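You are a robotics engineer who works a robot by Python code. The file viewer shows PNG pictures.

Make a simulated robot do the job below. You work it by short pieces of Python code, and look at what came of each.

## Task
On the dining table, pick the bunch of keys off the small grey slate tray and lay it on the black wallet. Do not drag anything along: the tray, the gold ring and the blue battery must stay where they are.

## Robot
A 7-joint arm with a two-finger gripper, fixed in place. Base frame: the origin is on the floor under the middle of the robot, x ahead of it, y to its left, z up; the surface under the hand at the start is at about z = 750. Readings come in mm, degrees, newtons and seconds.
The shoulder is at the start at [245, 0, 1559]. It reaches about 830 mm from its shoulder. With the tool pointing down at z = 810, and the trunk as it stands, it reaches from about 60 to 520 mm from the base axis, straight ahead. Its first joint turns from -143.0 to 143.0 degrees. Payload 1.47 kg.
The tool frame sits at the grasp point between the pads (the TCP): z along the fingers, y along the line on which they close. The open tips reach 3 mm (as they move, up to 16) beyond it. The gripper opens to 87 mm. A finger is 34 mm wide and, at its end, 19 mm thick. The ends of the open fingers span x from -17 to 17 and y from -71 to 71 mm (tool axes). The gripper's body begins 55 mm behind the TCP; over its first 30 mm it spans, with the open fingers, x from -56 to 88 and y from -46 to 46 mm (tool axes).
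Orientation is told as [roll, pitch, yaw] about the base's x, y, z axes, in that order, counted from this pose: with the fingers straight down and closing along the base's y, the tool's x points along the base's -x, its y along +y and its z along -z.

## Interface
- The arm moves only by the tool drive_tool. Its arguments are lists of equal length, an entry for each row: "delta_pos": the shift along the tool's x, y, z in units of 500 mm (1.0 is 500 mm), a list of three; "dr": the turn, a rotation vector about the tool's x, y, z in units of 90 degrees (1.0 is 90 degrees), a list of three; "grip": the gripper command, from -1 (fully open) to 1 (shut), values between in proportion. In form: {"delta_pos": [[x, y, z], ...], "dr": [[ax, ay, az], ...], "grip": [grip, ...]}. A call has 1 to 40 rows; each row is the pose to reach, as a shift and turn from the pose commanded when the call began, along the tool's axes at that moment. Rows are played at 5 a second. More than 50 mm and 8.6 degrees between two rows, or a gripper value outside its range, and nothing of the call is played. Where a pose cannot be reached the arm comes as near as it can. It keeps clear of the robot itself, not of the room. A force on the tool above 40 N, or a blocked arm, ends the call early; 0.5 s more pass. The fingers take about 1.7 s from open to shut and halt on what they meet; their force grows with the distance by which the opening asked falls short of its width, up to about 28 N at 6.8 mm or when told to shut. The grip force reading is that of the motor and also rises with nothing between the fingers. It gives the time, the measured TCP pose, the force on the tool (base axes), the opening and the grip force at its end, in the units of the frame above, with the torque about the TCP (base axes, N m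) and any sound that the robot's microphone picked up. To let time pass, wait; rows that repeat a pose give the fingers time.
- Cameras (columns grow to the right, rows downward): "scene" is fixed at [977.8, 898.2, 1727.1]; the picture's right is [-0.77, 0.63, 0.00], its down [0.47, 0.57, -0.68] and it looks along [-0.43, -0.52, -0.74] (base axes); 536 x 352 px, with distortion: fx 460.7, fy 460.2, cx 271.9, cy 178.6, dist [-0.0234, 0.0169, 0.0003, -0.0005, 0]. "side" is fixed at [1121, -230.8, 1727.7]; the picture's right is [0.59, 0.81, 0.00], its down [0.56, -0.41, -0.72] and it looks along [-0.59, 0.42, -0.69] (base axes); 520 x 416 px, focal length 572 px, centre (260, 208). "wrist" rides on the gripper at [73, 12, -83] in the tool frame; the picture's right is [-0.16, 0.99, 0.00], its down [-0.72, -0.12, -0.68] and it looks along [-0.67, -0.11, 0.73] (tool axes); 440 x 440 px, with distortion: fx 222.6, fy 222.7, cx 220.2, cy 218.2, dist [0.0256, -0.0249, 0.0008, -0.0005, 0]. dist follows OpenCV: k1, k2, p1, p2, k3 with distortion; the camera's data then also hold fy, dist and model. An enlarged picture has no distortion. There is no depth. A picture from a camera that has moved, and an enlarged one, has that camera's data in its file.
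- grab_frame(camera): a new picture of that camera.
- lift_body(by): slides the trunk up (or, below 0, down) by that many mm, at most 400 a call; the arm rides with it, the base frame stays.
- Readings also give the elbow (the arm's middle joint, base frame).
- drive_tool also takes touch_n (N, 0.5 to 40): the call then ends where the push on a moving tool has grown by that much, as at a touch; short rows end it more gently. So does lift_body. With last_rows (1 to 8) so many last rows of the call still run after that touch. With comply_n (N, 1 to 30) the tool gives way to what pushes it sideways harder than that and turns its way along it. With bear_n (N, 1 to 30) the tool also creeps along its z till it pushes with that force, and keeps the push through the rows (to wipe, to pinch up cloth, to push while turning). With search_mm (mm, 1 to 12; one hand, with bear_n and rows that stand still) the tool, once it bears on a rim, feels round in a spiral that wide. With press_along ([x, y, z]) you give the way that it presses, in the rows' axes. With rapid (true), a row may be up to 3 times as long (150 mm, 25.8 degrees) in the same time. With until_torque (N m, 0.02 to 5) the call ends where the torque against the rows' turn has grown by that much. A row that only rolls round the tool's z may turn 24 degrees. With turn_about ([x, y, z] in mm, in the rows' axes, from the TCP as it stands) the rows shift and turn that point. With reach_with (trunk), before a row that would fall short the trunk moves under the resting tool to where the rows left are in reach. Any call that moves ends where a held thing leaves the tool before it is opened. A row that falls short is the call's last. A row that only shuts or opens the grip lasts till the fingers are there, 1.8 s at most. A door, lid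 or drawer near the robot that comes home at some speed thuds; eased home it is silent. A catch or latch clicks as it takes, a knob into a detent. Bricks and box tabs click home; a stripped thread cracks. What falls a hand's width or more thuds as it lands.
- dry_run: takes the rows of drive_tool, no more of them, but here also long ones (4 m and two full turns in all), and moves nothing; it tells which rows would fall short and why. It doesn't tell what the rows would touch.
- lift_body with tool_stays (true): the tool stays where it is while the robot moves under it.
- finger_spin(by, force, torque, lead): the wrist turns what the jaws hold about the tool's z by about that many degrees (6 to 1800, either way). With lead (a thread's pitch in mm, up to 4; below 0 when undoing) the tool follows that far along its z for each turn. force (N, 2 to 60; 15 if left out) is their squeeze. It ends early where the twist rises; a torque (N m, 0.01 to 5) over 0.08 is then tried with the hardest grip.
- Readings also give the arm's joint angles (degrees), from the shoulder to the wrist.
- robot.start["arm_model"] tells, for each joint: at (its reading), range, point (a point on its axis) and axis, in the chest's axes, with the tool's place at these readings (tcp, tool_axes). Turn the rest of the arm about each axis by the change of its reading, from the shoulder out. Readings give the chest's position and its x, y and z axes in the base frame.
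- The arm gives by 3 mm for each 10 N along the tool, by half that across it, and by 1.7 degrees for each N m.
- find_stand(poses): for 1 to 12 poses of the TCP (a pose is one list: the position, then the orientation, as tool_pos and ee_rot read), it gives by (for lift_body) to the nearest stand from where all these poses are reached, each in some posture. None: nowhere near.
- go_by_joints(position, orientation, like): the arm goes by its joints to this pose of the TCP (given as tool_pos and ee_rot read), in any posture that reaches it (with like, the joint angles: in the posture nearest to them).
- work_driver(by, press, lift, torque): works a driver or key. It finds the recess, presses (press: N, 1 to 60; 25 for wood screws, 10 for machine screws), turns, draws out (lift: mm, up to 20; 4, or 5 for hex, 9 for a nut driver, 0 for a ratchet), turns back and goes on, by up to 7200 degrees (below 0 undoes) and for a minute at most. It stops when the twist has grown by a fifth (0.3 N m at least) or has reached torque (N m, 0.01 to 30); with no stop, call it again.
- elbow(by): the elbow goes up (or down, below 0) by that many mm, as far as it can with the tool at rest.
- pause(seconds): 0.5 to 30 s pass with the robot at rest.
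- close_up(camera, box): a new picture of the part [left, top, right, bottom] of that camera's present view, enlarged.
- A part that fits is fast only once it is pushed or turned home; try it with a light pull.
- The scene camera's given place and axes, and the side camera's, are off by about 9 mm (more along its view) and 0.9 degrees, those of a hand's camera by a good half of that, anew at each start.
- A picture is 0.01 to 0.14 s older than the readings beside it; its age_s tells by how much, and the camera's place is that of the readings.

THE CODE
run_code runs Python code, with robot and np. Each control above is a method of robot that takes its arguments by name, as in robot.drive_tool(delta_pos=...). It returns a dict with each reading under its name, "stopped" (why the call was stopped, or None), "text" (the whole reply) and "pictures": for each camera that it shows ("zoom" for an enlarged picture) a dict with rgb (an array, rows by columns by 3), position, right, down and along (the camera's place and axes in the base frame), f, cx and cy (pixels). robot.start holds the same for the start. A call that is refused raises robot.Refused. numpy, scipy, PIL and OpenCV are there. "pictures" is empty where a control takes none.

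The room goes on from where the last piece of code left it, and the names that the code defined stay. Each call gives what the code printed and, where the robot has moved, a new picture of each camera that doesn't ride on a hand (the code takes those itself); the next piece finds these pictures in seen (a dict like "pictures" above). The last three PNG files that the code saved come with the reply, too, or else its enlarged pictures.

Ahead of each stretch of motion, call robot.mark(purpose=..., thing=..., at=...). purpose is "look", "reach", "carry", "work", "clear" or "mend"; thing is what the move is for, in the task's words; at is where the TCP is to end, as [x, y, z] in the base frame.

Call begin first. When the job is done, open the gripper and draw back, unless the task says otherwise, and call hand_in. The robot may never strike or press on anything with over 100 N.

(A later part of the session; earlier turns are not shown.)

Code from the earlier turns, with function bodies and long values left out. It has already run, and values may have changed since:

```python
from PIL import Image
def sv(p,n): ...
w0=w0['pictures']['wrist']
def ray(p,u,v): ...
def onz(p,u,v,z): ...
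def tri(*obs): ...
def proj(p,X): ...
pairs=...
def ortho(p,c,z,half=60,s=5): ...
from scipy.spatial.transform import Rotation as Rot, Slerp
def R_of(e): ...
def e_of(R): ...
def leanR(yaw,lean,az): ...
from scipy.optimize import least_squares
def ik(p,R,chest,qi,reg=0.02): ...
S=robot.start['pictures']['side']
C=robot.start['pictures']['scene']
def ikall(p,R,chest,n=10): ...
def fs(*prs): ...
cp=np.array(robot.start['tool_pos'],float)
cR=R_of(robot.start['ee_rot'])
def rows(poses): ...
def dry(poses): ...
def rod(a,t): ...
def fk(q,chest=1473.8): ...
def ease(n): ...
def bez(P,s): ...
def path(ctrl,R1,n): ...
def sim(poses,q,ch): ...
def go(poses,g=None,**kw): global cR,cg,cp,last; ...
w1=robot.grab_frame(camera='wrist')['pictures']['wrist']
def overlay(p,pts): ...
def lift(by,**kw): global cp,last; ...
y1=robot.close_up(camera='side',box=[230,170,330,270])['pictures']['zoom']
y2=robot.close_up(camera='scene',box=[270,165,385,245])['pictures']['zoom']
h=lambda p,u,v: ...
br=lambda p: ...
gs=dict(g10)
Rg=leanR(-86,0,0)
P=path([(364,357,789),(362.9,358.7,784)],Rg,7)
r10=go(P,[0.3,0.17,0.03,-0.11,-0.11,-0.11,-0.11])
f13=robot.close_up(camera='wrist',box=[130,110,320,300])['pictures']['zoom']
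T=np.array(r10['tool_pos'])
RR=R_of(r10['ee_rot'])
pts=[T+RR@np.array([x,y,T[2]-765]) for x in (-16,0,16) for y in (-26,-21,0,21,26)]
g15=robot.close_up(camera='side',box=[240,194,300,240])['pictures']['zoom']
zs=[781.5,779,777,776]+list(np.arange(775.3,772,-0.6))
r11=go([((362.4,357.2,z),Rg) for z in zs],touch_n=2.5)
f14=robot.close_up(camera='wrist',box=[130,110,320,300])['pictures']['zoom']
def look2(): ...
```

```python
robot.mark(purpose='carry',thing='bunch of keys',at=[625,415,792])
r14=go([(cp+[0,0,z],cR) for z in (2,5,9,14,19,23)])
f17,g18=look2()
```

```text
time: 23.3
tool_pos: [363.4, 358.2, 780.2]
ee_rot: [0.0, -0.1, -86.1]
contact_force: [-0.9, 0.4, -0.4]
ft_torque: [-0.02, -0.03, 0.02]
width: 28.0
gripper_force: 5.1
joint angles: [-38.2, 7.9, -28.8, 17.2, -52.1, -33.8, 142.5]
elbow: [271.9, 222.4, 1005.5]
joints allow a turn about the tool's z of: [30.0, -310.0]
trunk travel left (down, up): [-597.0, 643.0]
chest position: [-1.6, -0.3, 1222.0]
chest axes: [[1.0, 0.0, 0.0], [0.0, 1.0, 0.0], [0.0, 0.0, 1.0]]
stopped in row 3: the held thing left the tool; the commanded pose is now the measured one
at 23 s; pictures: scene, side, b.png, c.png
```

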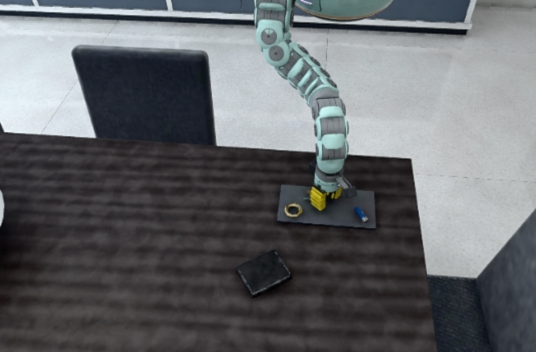

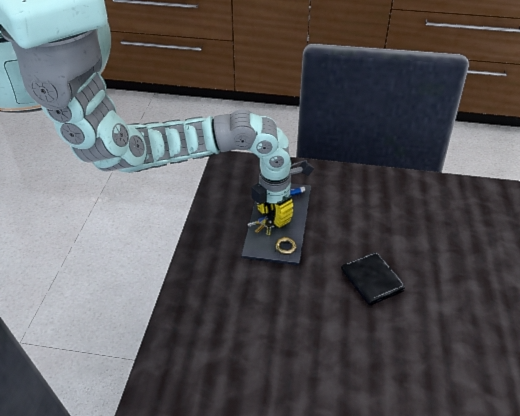

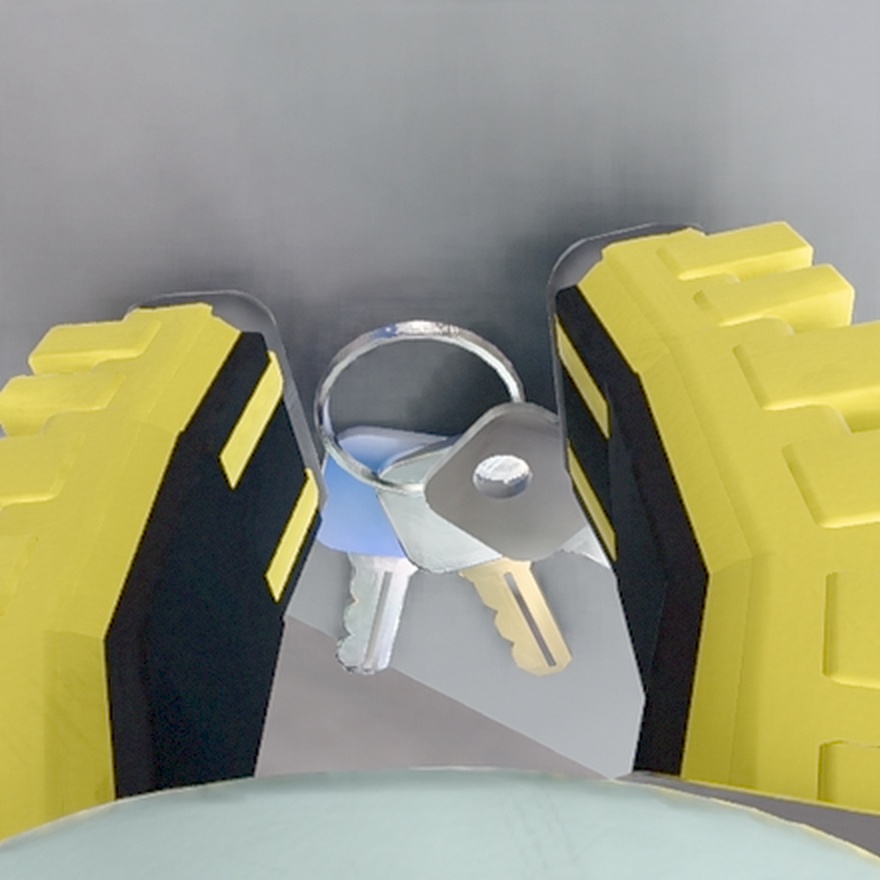

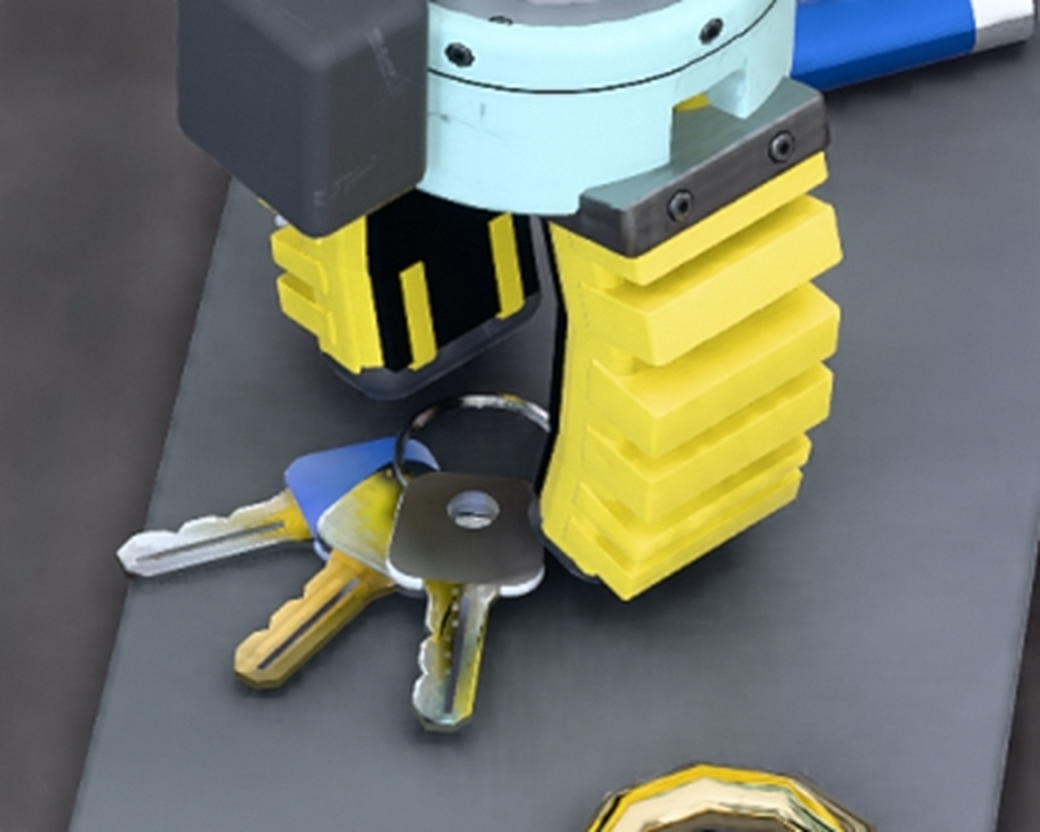

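```python
f18=robot.close_up(camera='wrist',box=[130,110,320,300])['pictures']['zoom'];f18['rgb']=br(f18)
g19=robot.close_up(camera='side',box=[240,196,300,242])['pictures']['zoom'];g19['position']=gs['position']
Image.fromarray(np.hstack([ortho(f18,(368,330),763.5,50,7),ortho(g19,(368,330),763.5,50,7)])).save('a.png')
Image.fromarray(np.hstack([w0['rgb'][130:320],w1['rgb'][130:320]])).resize((1760,380),Image.LANCZOS).save('b.png')
g20=robot.close_up(camera='side',box=[252,198,282,222])['pictures']['zoom']
Image.fromarray(br(g20)).resize((1040,832),Image.LANCZOS).save('c.png')
```

```text
at 23 s; pictures: a.png, b.png, c.png
```

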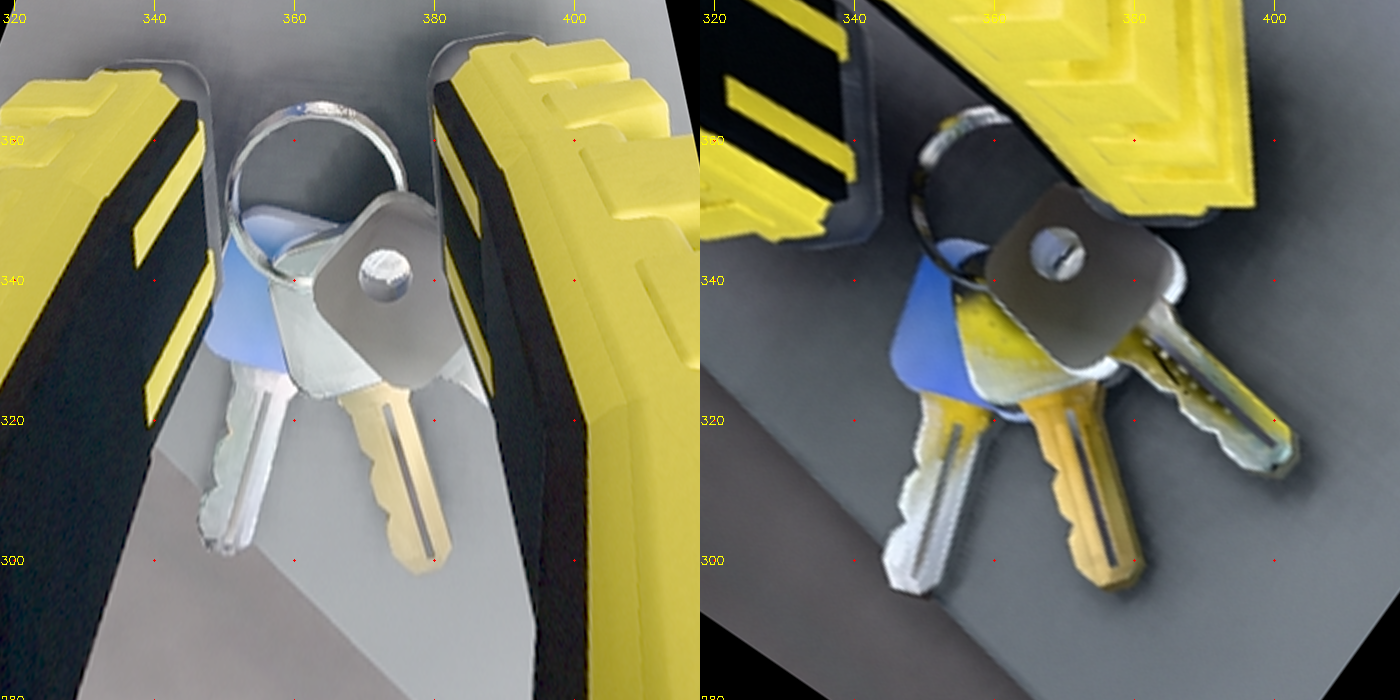

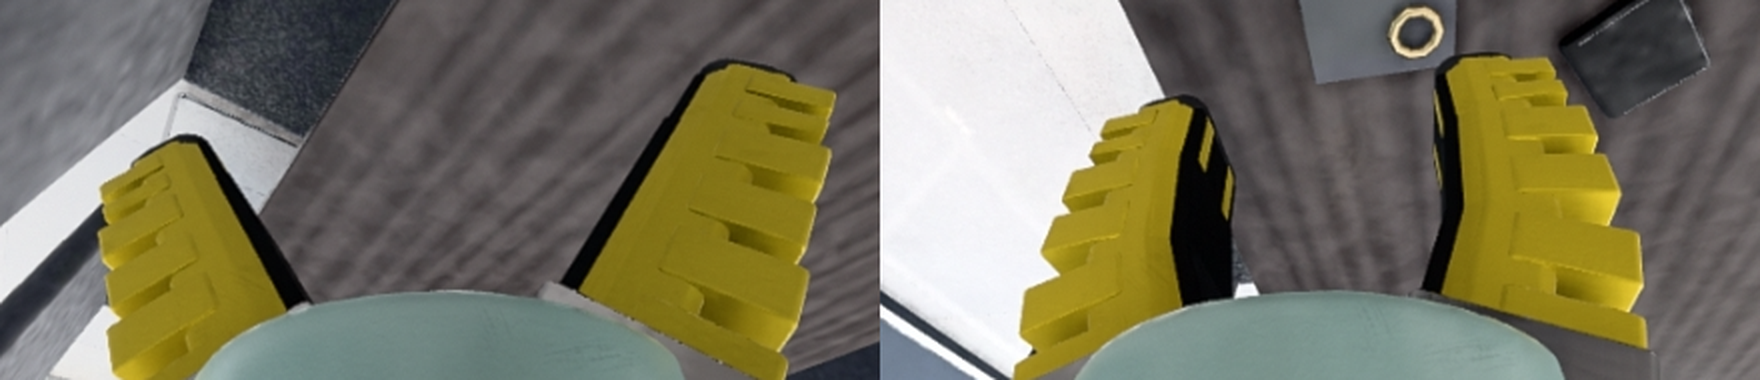

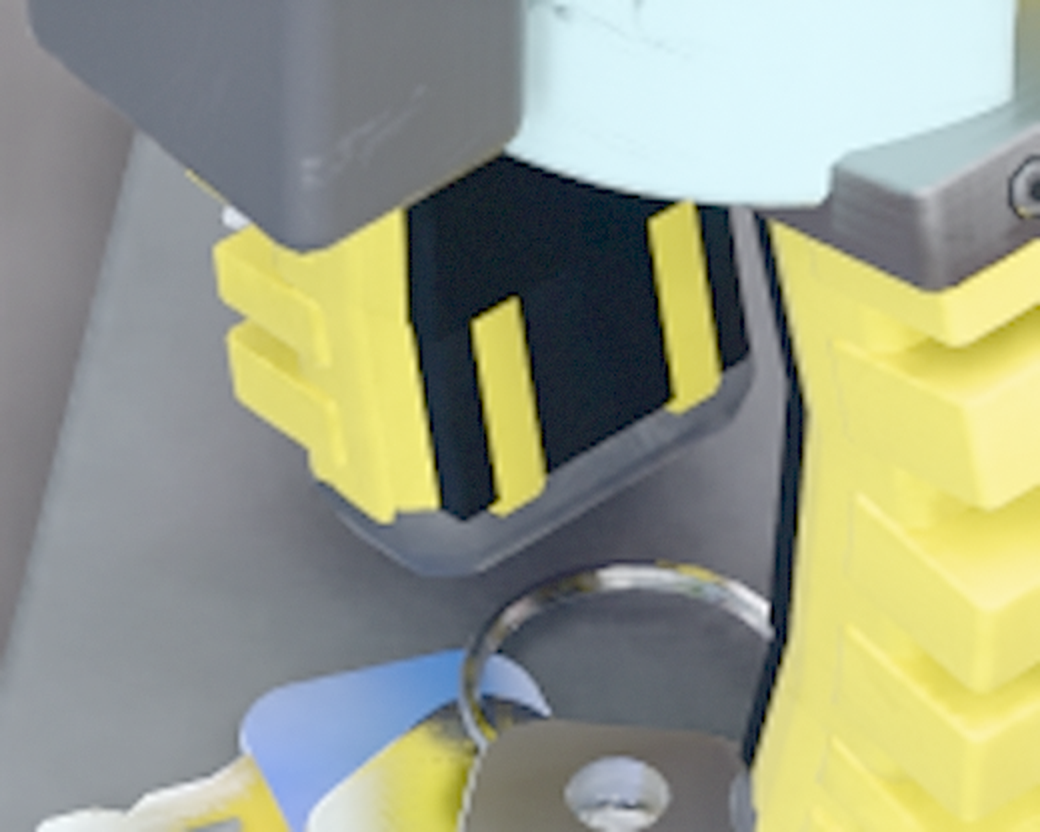

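```python
robot.mark(purpose='mend',thing='bunch of keys',at=[368.7,330.7,772])
Rg=leanR(16,0,0)
n=15;ss=np.r_[0.0,0.025,0.07,np.linspace(0.14,0.955,11),1.0]
sl=Slerp([0,1],Rot.from_matrix([cR,Rg]))
zz=[784,788,790,791,791,791,791,790,790,789,788,787,786,784,782]
P=[(np.r_[cp[:2]+(np.array([368.7,330.7])-cp[:2])*s,z],sl(s).as_matrix()) for s,z in zip(ss,zz)]
t=dry(P);print(t)
if t.startswith('every'):
    r15=go(P,list(np.linspace(0.05,-0.59,8))+[-0.59]*7)
    f19=robot.close_up(camera='wrist',box=[105,85,345,325])['pictures']['zoom'];f19['rgb']=br(f19)
    T=np.array(r15['tool_pos']);RR=R_of(r15['ee_rot'])
    pts=[T+RR@np.array([x,y,T[2]-763.5]) for x in (-10,0,10) for y in (-39.5,-34.5,0,34.5,39.5)]
    Image.fromarray(overlay(f19,pts)).resize((880,880),Image.LANCZOS).save('a.png')
    g21=robot.close_up(camera='scene',box=[290,175,350,215])['pictures']['zoom']
    Image.fromarray(ortho(f19,(368,330),763.5,60,7)).save('b.png');Image.fromarray(br(g21)).resize((1072,704),Image.LANCZOS).save('c.png')
```

```text
every row is in reach
time: 26.8
tool_pos: [369.1, 329.6, 784.4]
ee_rot: [-0.1, 0.1, 16.1]
contact_force: [0.4, -0.8, 0.3]
ft_torque: [0.0, -0.01, 0.01]
width: 70.2
gripper_force: 2.3
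joint angles: [-43.2, 6.1, -27.9, 21.2, -54.5, -35.1, 31.7]
elbow: [257.2, 210.3, 995.5]
joints allow a turn about the tool's z of: [140.0, -210.0]
trunk travel left (down, up): [-597.0, 643.0]
chest position: [-1.6, -0.3, 1222.0]
chest axes: [[1.0, 0.0, 0.0], [0.0, 1.0, 0.0], [0.0, 0.0, 1.0]]
at 27 s; pictures: scene, side, a.png, b.png, c.png
```

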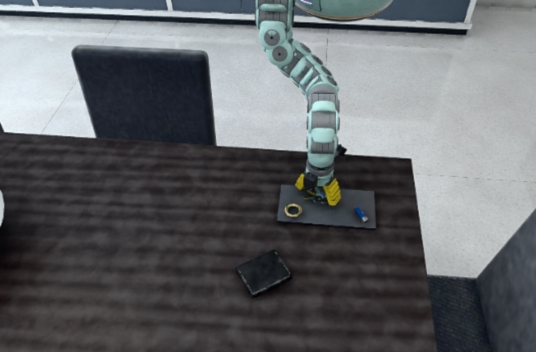

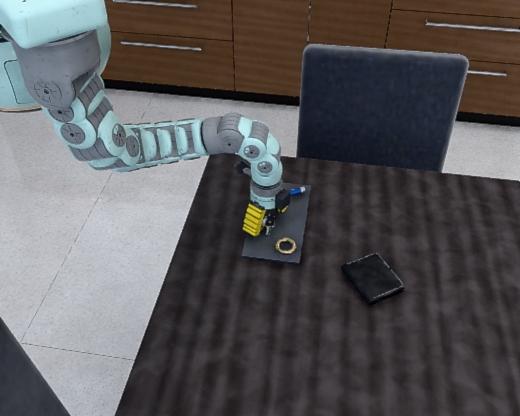

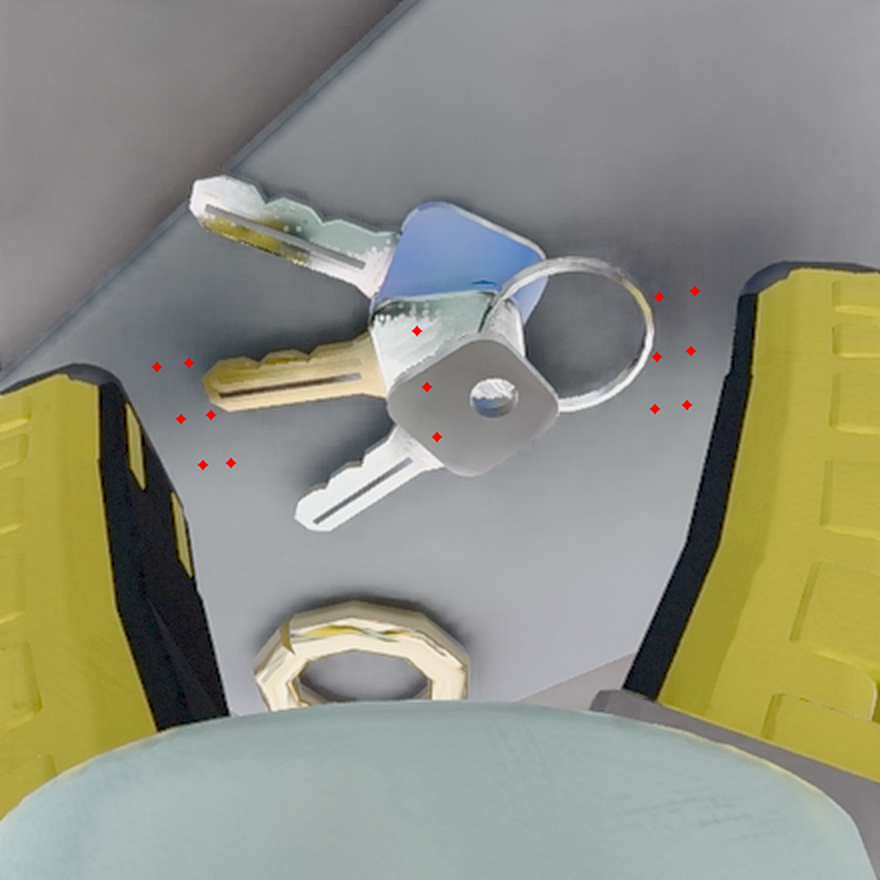

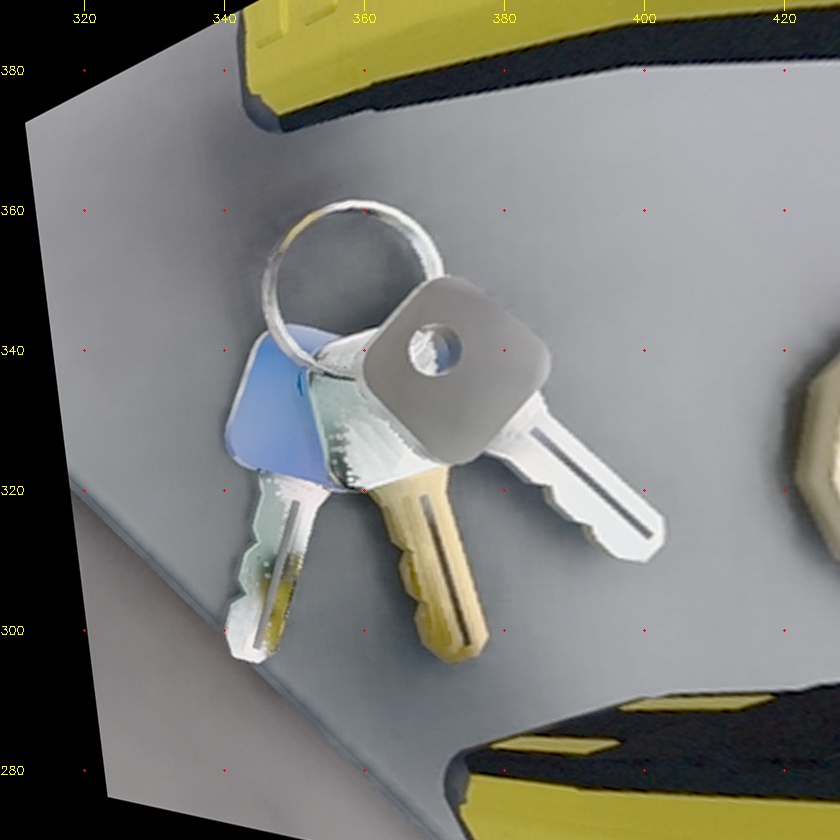

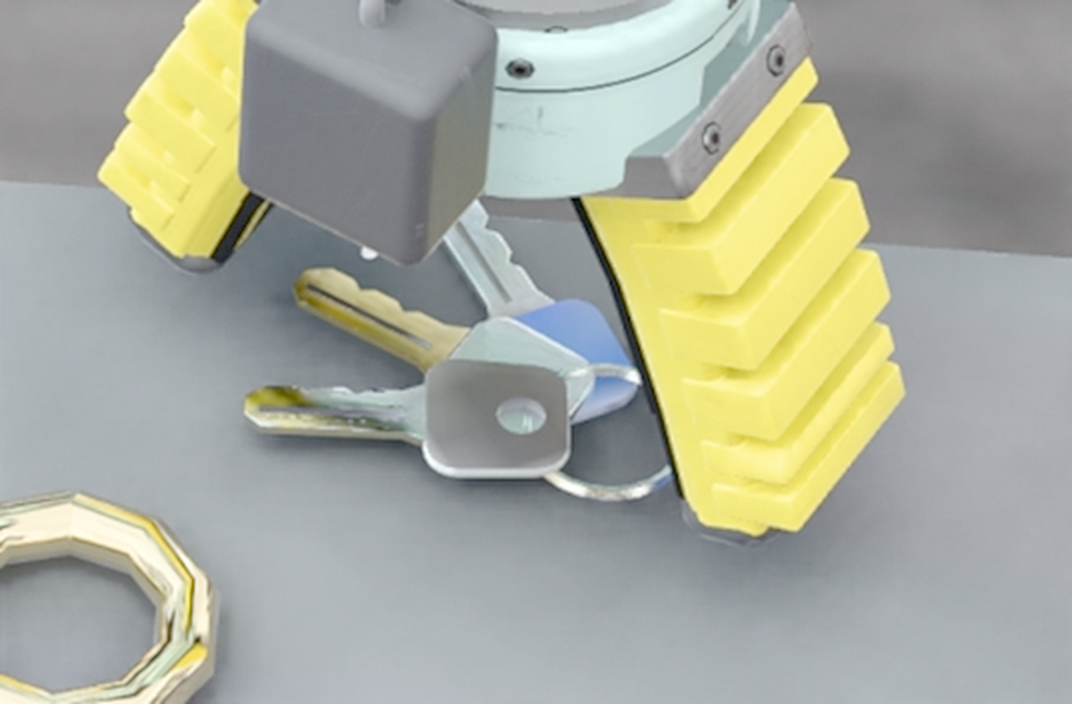

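```python
zs=[779,776,773.5,772]+list(np.arange(771.2,762,-0.7))
r16=go([((367.0,330.0,z),Rg) for z in zs],touch_n=2.5)
def look3():
    f=robot.close_up(camera='wrist',box=[120,100,330,310])['pictures']['zoom'];f['rgb']=br(f)
    Image.fromarray(f['rgb']).resize((880,880),Image.LANCZOS).save('b.png')
    u,v=proj(C,np.array(last['tool_pos'])+[-10,6,-10])
    g=robot.close_up(camera='scene',box=[int(u-30),int(v-20),int(u+30),int(v+20)])['pictures']['zoom']
    Image.fromarray(br(g)).resize((1072,704),Image.LANCZOS).save('c.png')
    return f,g
f20,g22=look3()
Image.fromarray(ortho(f20,(368,330),763,60,7)).save('a.png')
```

```text
time: 29.2
tool_pos: [366.5, 328.7, 771.9]
ee_rot: [0.0, 0.1, 16.1]
contact_force: [-0.3, 0.2, 0.2]
ft_torque: [0.03, 0.01, -0.01]
width: 70.2
gripper_force: 2.6
joint angles: [-42.0, 5.7, -27.6, 20.5, -53.4, -34.2, 32.9]
elbow: [260.4, 210.1, 991.5]
joints allow a turn about the tool's z of: [140.0, -220.0]
trunk travel left (down, up): [-597.0, 643.0]
chest position: [-1.6, -0.3, 1222.0]
chest axes: [[1.0, 0.0, 0.0], [0.0, 1.0, 0.0], [0.0, 0.0, 1.0]]
stopped in row 10: the force on the tool changed by as much as was asked; the commanded pose now lies on the row's line, as far along as the tool got
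at 29 s; pictures: scene, side, b.png, c.png, a.png
```

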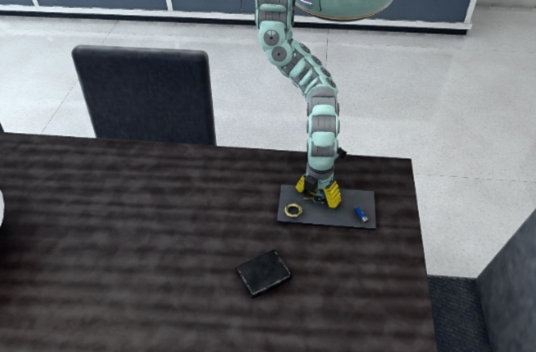

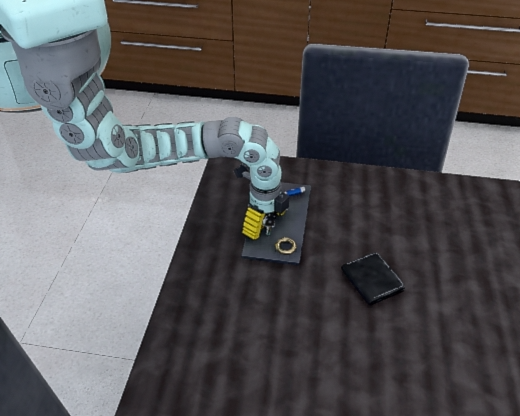

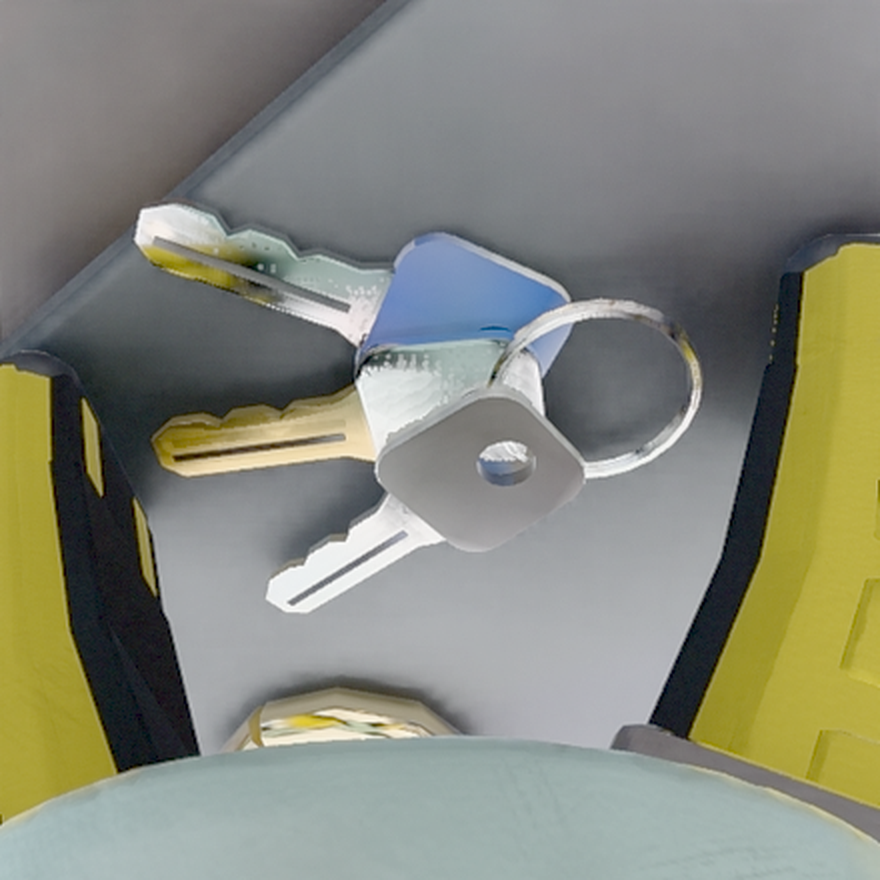

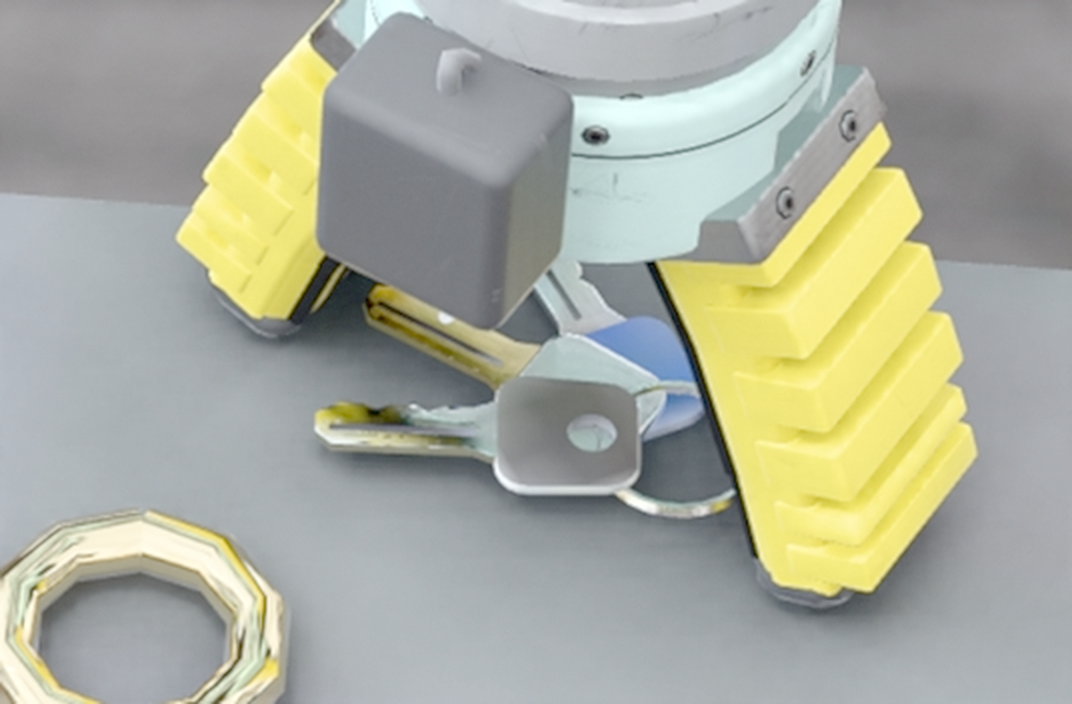

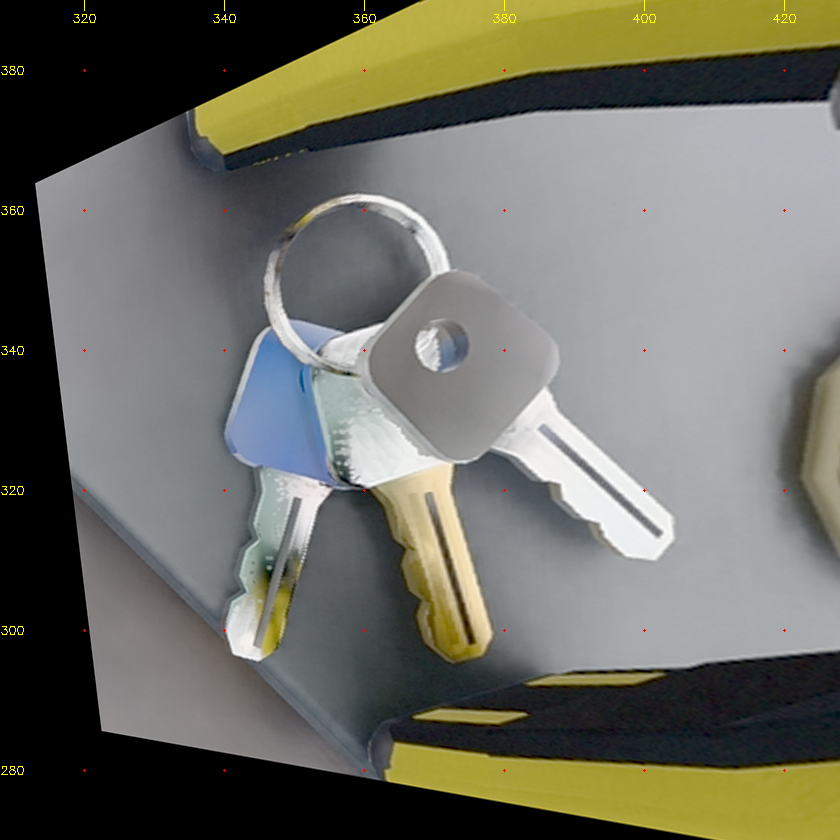

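```python
d=cR[:,1]*1.2
r17=go([(cp+d*0.5+[0,0,0.7],cR),(cp+d+[0,0,1.3],cR),(cp+d+[0,0,1.3],cR),(cp+d+[0,0,1.3],cR)],[-0.45,-0.45,-0.33,-0.33])
f21,g23=look3()
```

```text
time: 31.1
tool_pos: [366.8, 330.3, 774.5]
ee_rot: [0.0, 0.1, 16.1]
contact_force: [-0.3, 0.3, 0.6]
ft_torque: [-0.03, 0.02, 0.02]
width: 58.7
gripper_force: 3.9
joint angles: [-42.3, 5.8, -27.7, 20.6, -53.6, -34.4, 32.7]
elbow: [259.2, 209.0, 992.7]
joints allow a turn about the tool's z of: [140.0, -220.0]
trunk travel left (down, up): [-597.0, 643.0]
chest position: [-1.6, -0.3, 1222.0]
chest axes: [[1.0, 0.0, 0.0], [0.0, 1.0, 0.0], [0.0, 0.0, 1.0]]
stopped in row 3: the held thing left the tool; the commanded pose is now the measured one
at 31 s; pictures: scene, side, b.png, c.png
```

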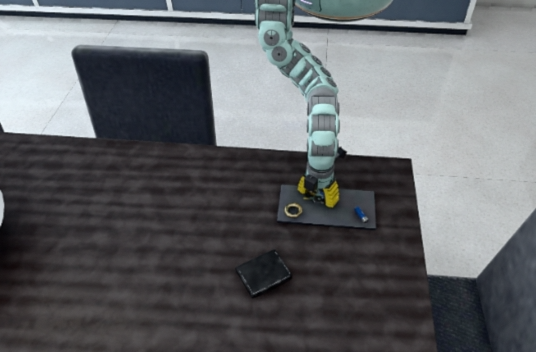

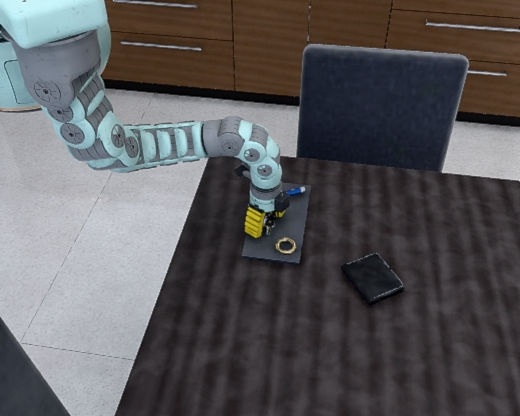

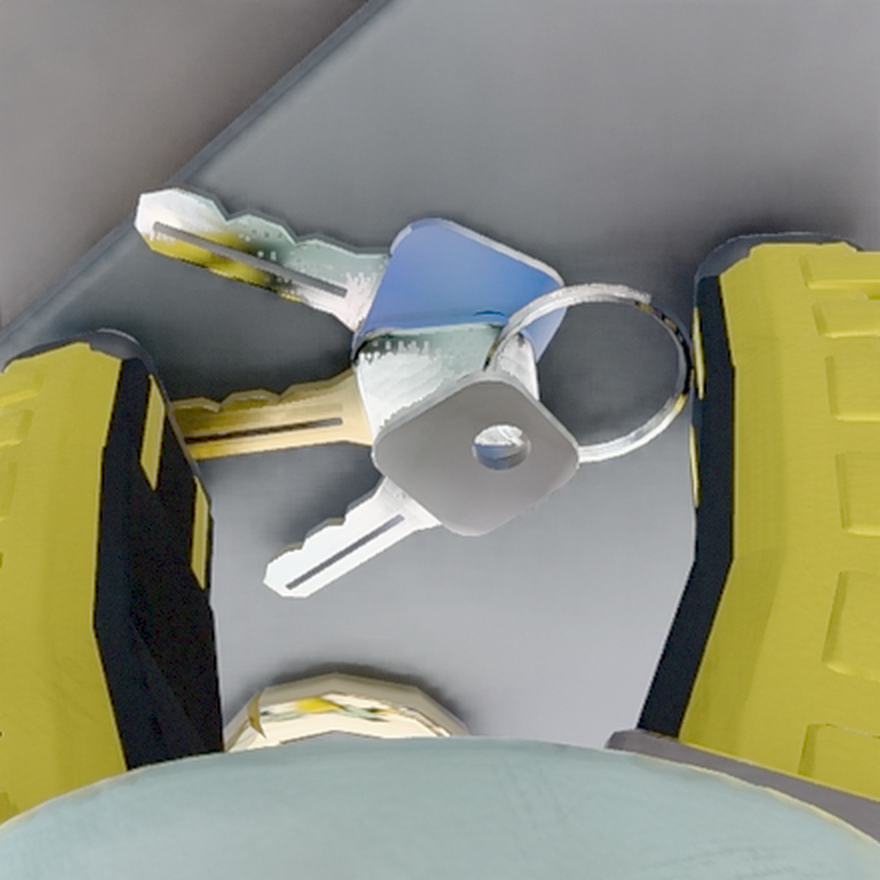

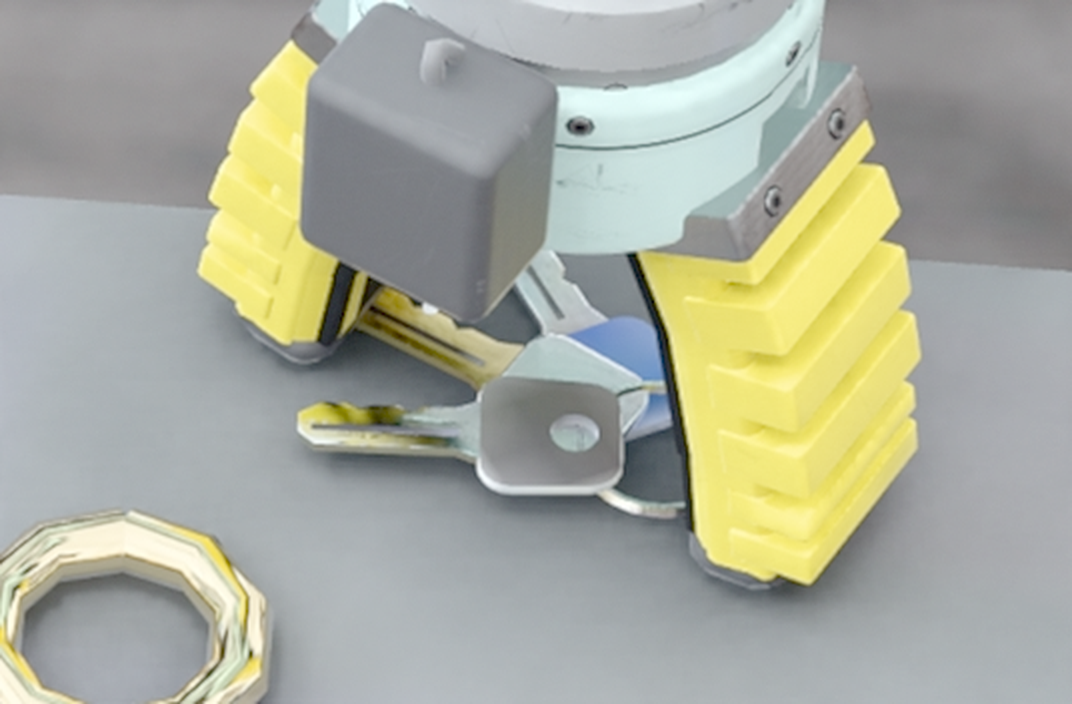

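```python
def cu(cam,box,name,scale=2):
    p=robot.close_up(camera=cam,box=box)['pictures']['zoom'];im=br(p)
    Image.fromarray(im).resize((im.shape[1]*scale,im.shape[0]*scale),Image.LANCZOS).save(name);return p
m1=cu('scene',[296,186,330,208],'a.png')
m2=cu('side',[240,208,280,240],'b.png')
m3=cu('wrist',[125,150,235,260],'c.png')
```

```text
at 31 s; pictures: a.png, b.png, c.png
```

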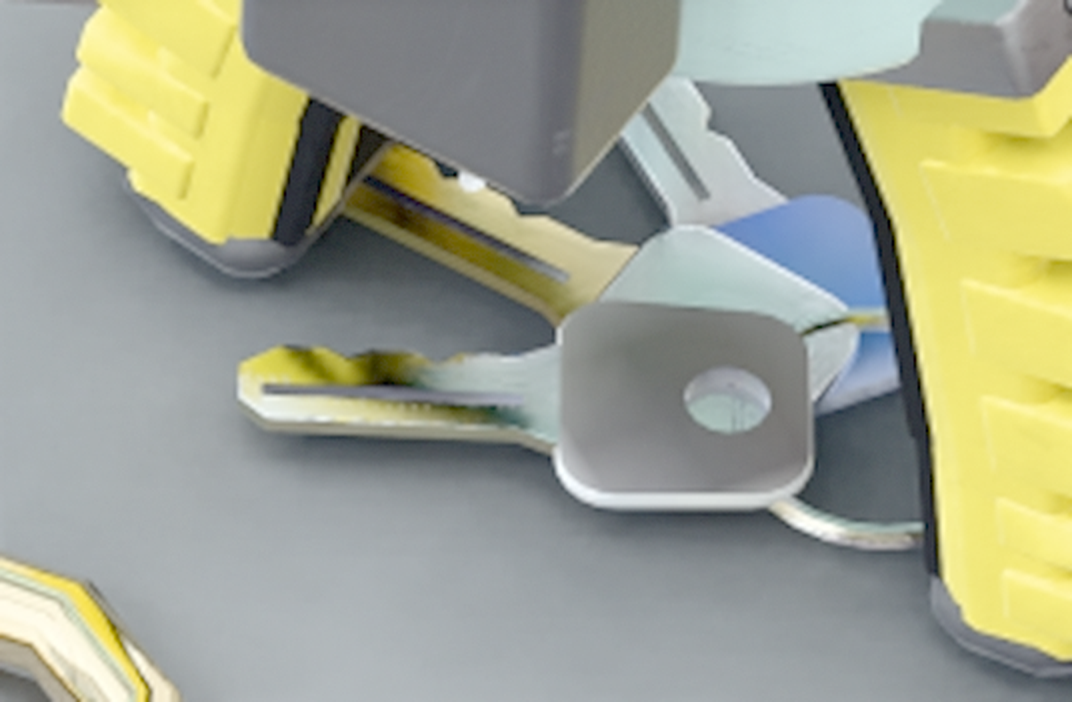

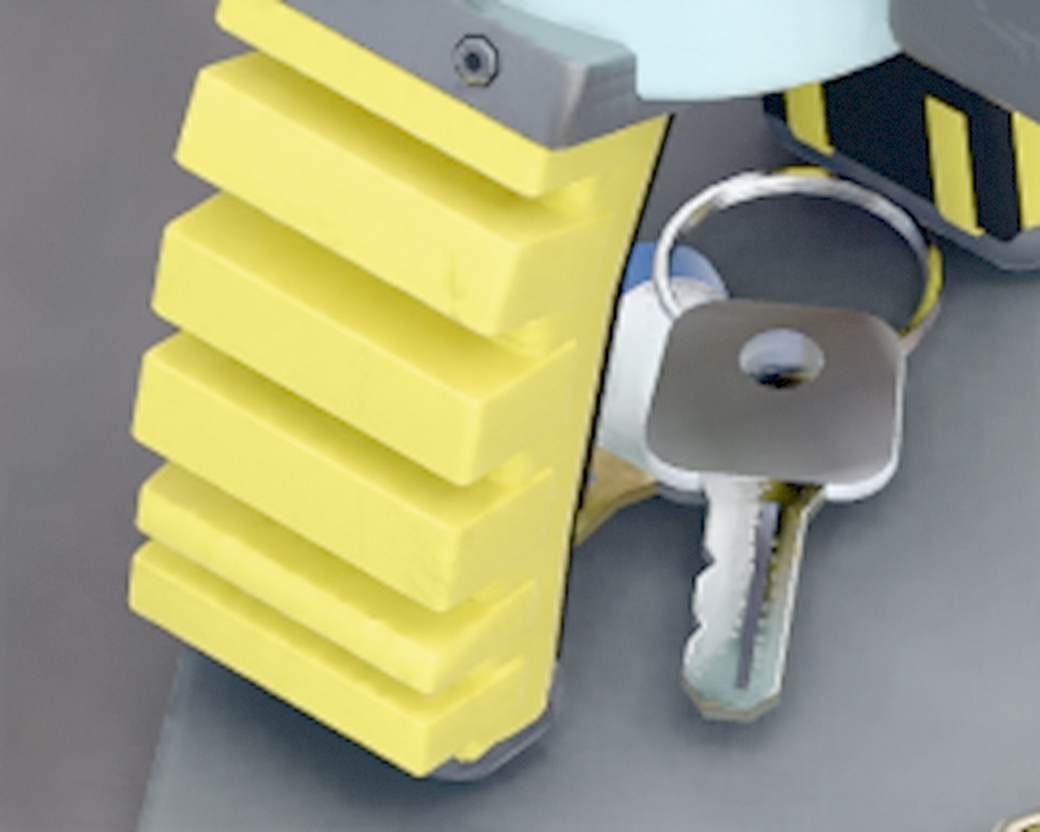

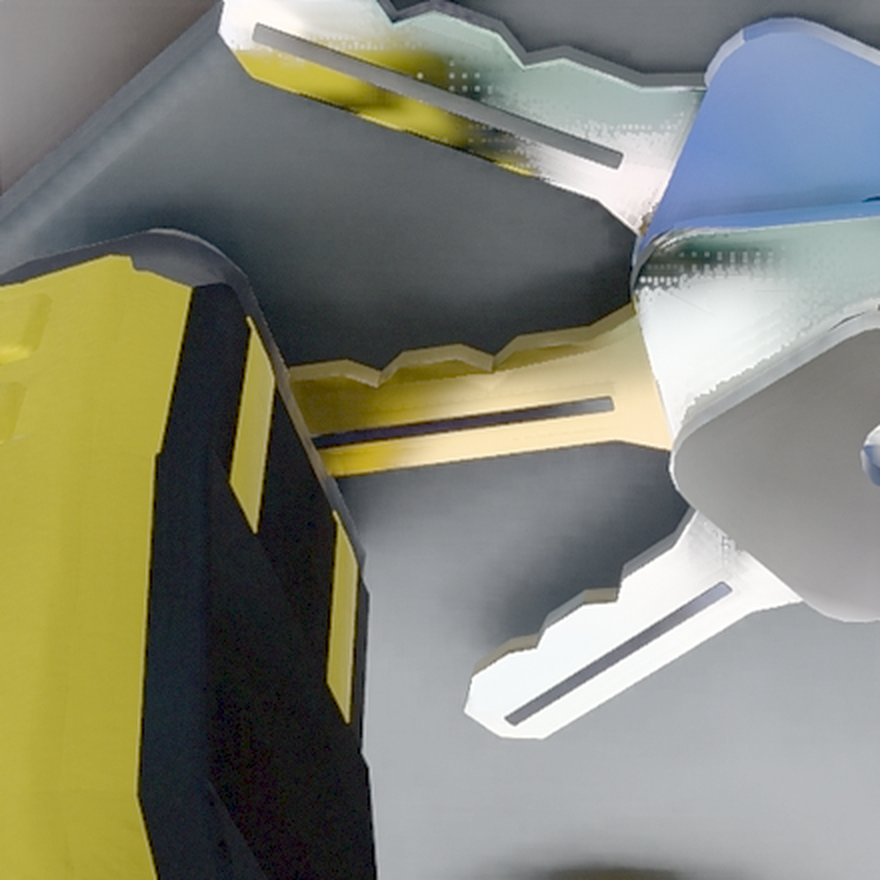

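```python
F={'silver tip':((262,390),(741,687),h(m3,510,720)),'silver root':((522,400),(768,503),h(m3,729,588)),'hole':((727,400),(781,358),h(f21,502,447))}
def sh(p,d): q=dict(p);q['position']=p['position']+d;return q
def res(x):
    out=list(x*1e-3)
    for a,b,c in F.values():
        ob=[h(sh(m1,x[:3]),*a),h(sh(m2,x[3:]),*b),c];X,_=tri(*ob)
        for o in ob:
            oo,d=ray(*o);out+=list(np.cross(X-oo,d))
    out.append((X[2]-766)*0.3)
    return out
x=least_squares(res,np.zeros(6)).x;print(x)
M1=sh(m1,x[:3]);M2=sh(m2,x[3:])
for k,(a,b,c) in F.items(): print(k,tri(h(M1,*a),h(M2,*b),c))
print('gold root',tri(h(M1,569,277),h(m3,612,403)))
print('blue root',tri(h(M1,705,197),h(m3,621,161)))
print('gold notch',tri(h(M1,527,210),h(m3,494,369)))
G22=sh(g22,x[:3])
print('gold tip (before)',tri(h(G22,378,308),h(f20,172,459)),'root',tri(h(G22,497,360),h(f20,345,436)),'silver tip',tri(h(G22,328,427),h(f20,289,603)))
print('yellow inner bottom',tri(h(M1,272,240),h(M2,547,705)))
print('rib outer bottom',tri(h(M1,63,120),h(M2,424,776)))
print('strip left far',tri(h(M1,313,224),h(m3,358,565)))
print('strip right',tri(h(M2,803,143),h(f21,698,308)))
T=np.array(r17['tool_pos']);RR=R_of(r17['ee_rot']);print(T)
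Y1=sh(y1,x[3:]);Y2=sh(y2,x[:3])
for k in ('c1','c2','c3','c4'): print(k,tri((Y1,*pairs[k][0]),(Y2,*pairs[k][1])))
```

```text
[ -4.8 -21.2 -16.9 -15.1   9.9 -32.4]
silver tip (array([399.8, 313.9, 765.9]), [np.float64(0.06032176831752955), np.float64(0.06303225734549725), np.float64(0.01050779366755592)])
silver root (array([383.4, 329.1, 766.1]), [np.float64(0.05888350606665072), np.float64(0.13209860320794875), np.float64(0.10869615885936912)])
hole (array([369.6, 340.4, 766. ]), [np.float64(0.07077422787511366), np.float64(0.15553482553688378), np.float64(0.1189754168659742)])
gold root (array([369.3, 319.9, 763.9]), [np.float64(0.2109732756506456), np.float64(0.21097327565067808)])
blue root (array([352.2, 319.2, 761.5]), [np.float64(0.2547724737413062), np.float64(0.25477247374120543)])
gold notch (array([367.1, 312. , 764.2]), [np.float64(0.2386396252662962), np.float64(0.23863962526633448)])
gold tip (before) (array([375.7, 298.2, 762.5]), [np.float64(0.5573239301423484), np.float64(0.5573239301424909)]) root (array([369.1, 319.3, 763.2]), [np.float64(0.41794962318314266), np.float64(0.41794962318319684)]) silver tip (array([399.7, 313.6, 765.1]), [np.float64(0.055758246203510727), np.float64(0.05575824620360007)])
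yellow inner bottom (array([387.8, 300.8, 763.3]), [np.float64(1.4671008153657126), np.float64(1.4671008153656127)])
rib outer bottom (array([395.8, 282.9, 770.8]), [np.float64(0.17711841876954773), np.float64(0.17711841876963585)])
strip left far (array([384. , 302.9, 766.4]), [np.float64(0.05071240783726156), np.float64(0.05071240783750264)])
strip right (array([347.7, 359.3, 764.3]), [np.float64(0.0427103516834058), np.float64(0.04271035168339261)])
[366.8 330.3 774.5]
c1 (array([232. , 413. , 759.6]), [np.float64(0.6883943342109716), np.float64(0.6883943342108948)])
c2 (array([321.7, 501.7, 758.2]), [np.float64(0.31497457530857526), np.float64(0.3149745753085798)])
c3 (array([501.5, 321.6, 758.6]), [np.float64(0.20907083045316316), np.float64(0.20907083045314095)])
c4 (array([410.3, 232.7, 756.8]), [np.float64(0.3209241209051501), np.float64(0.32092412090497047)])
at 31 s; pictures: none, as the robot has not moved
```

```python
r18=go([(cp,cR)]*2,[-0.255,-0.255])
f22,g24=look3()
m4=cu('side',[246,200,292,237],'a.png')
```

```text
time: 32.0
tool_pos: [367.1, 330.6, 774.8]
ee_rot: [0.0, 0.1, 16.1]
contact_force: [-0.6, -0.3, 2.4]
mean force: [-0.52, -0.46, 2.61]
ft_torque: [0.0, -0.02, 0.0]
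width: 56.5
gripper_force: 6.9
joint angles: [-42.3, 5.9, -27.7, 20.6, -53.6, -34.4, 32.8]
elbow: [259.2, 209.0, 992.7]
joints allow a turn about the tool's z of: [140.0, -220.0]
trunk travel left (down, up): [-597.0, 643.0]
chest position: [-1.5, -0.2, 1222.0]
chest axes: [[1.0, 0.0, 0.0001], [0.0, 1.0, 0.0001], [-0.0001, -0.0001, 1.0]]
at 32 s; pictures: scene, side, b.png, c.png, a.png
```

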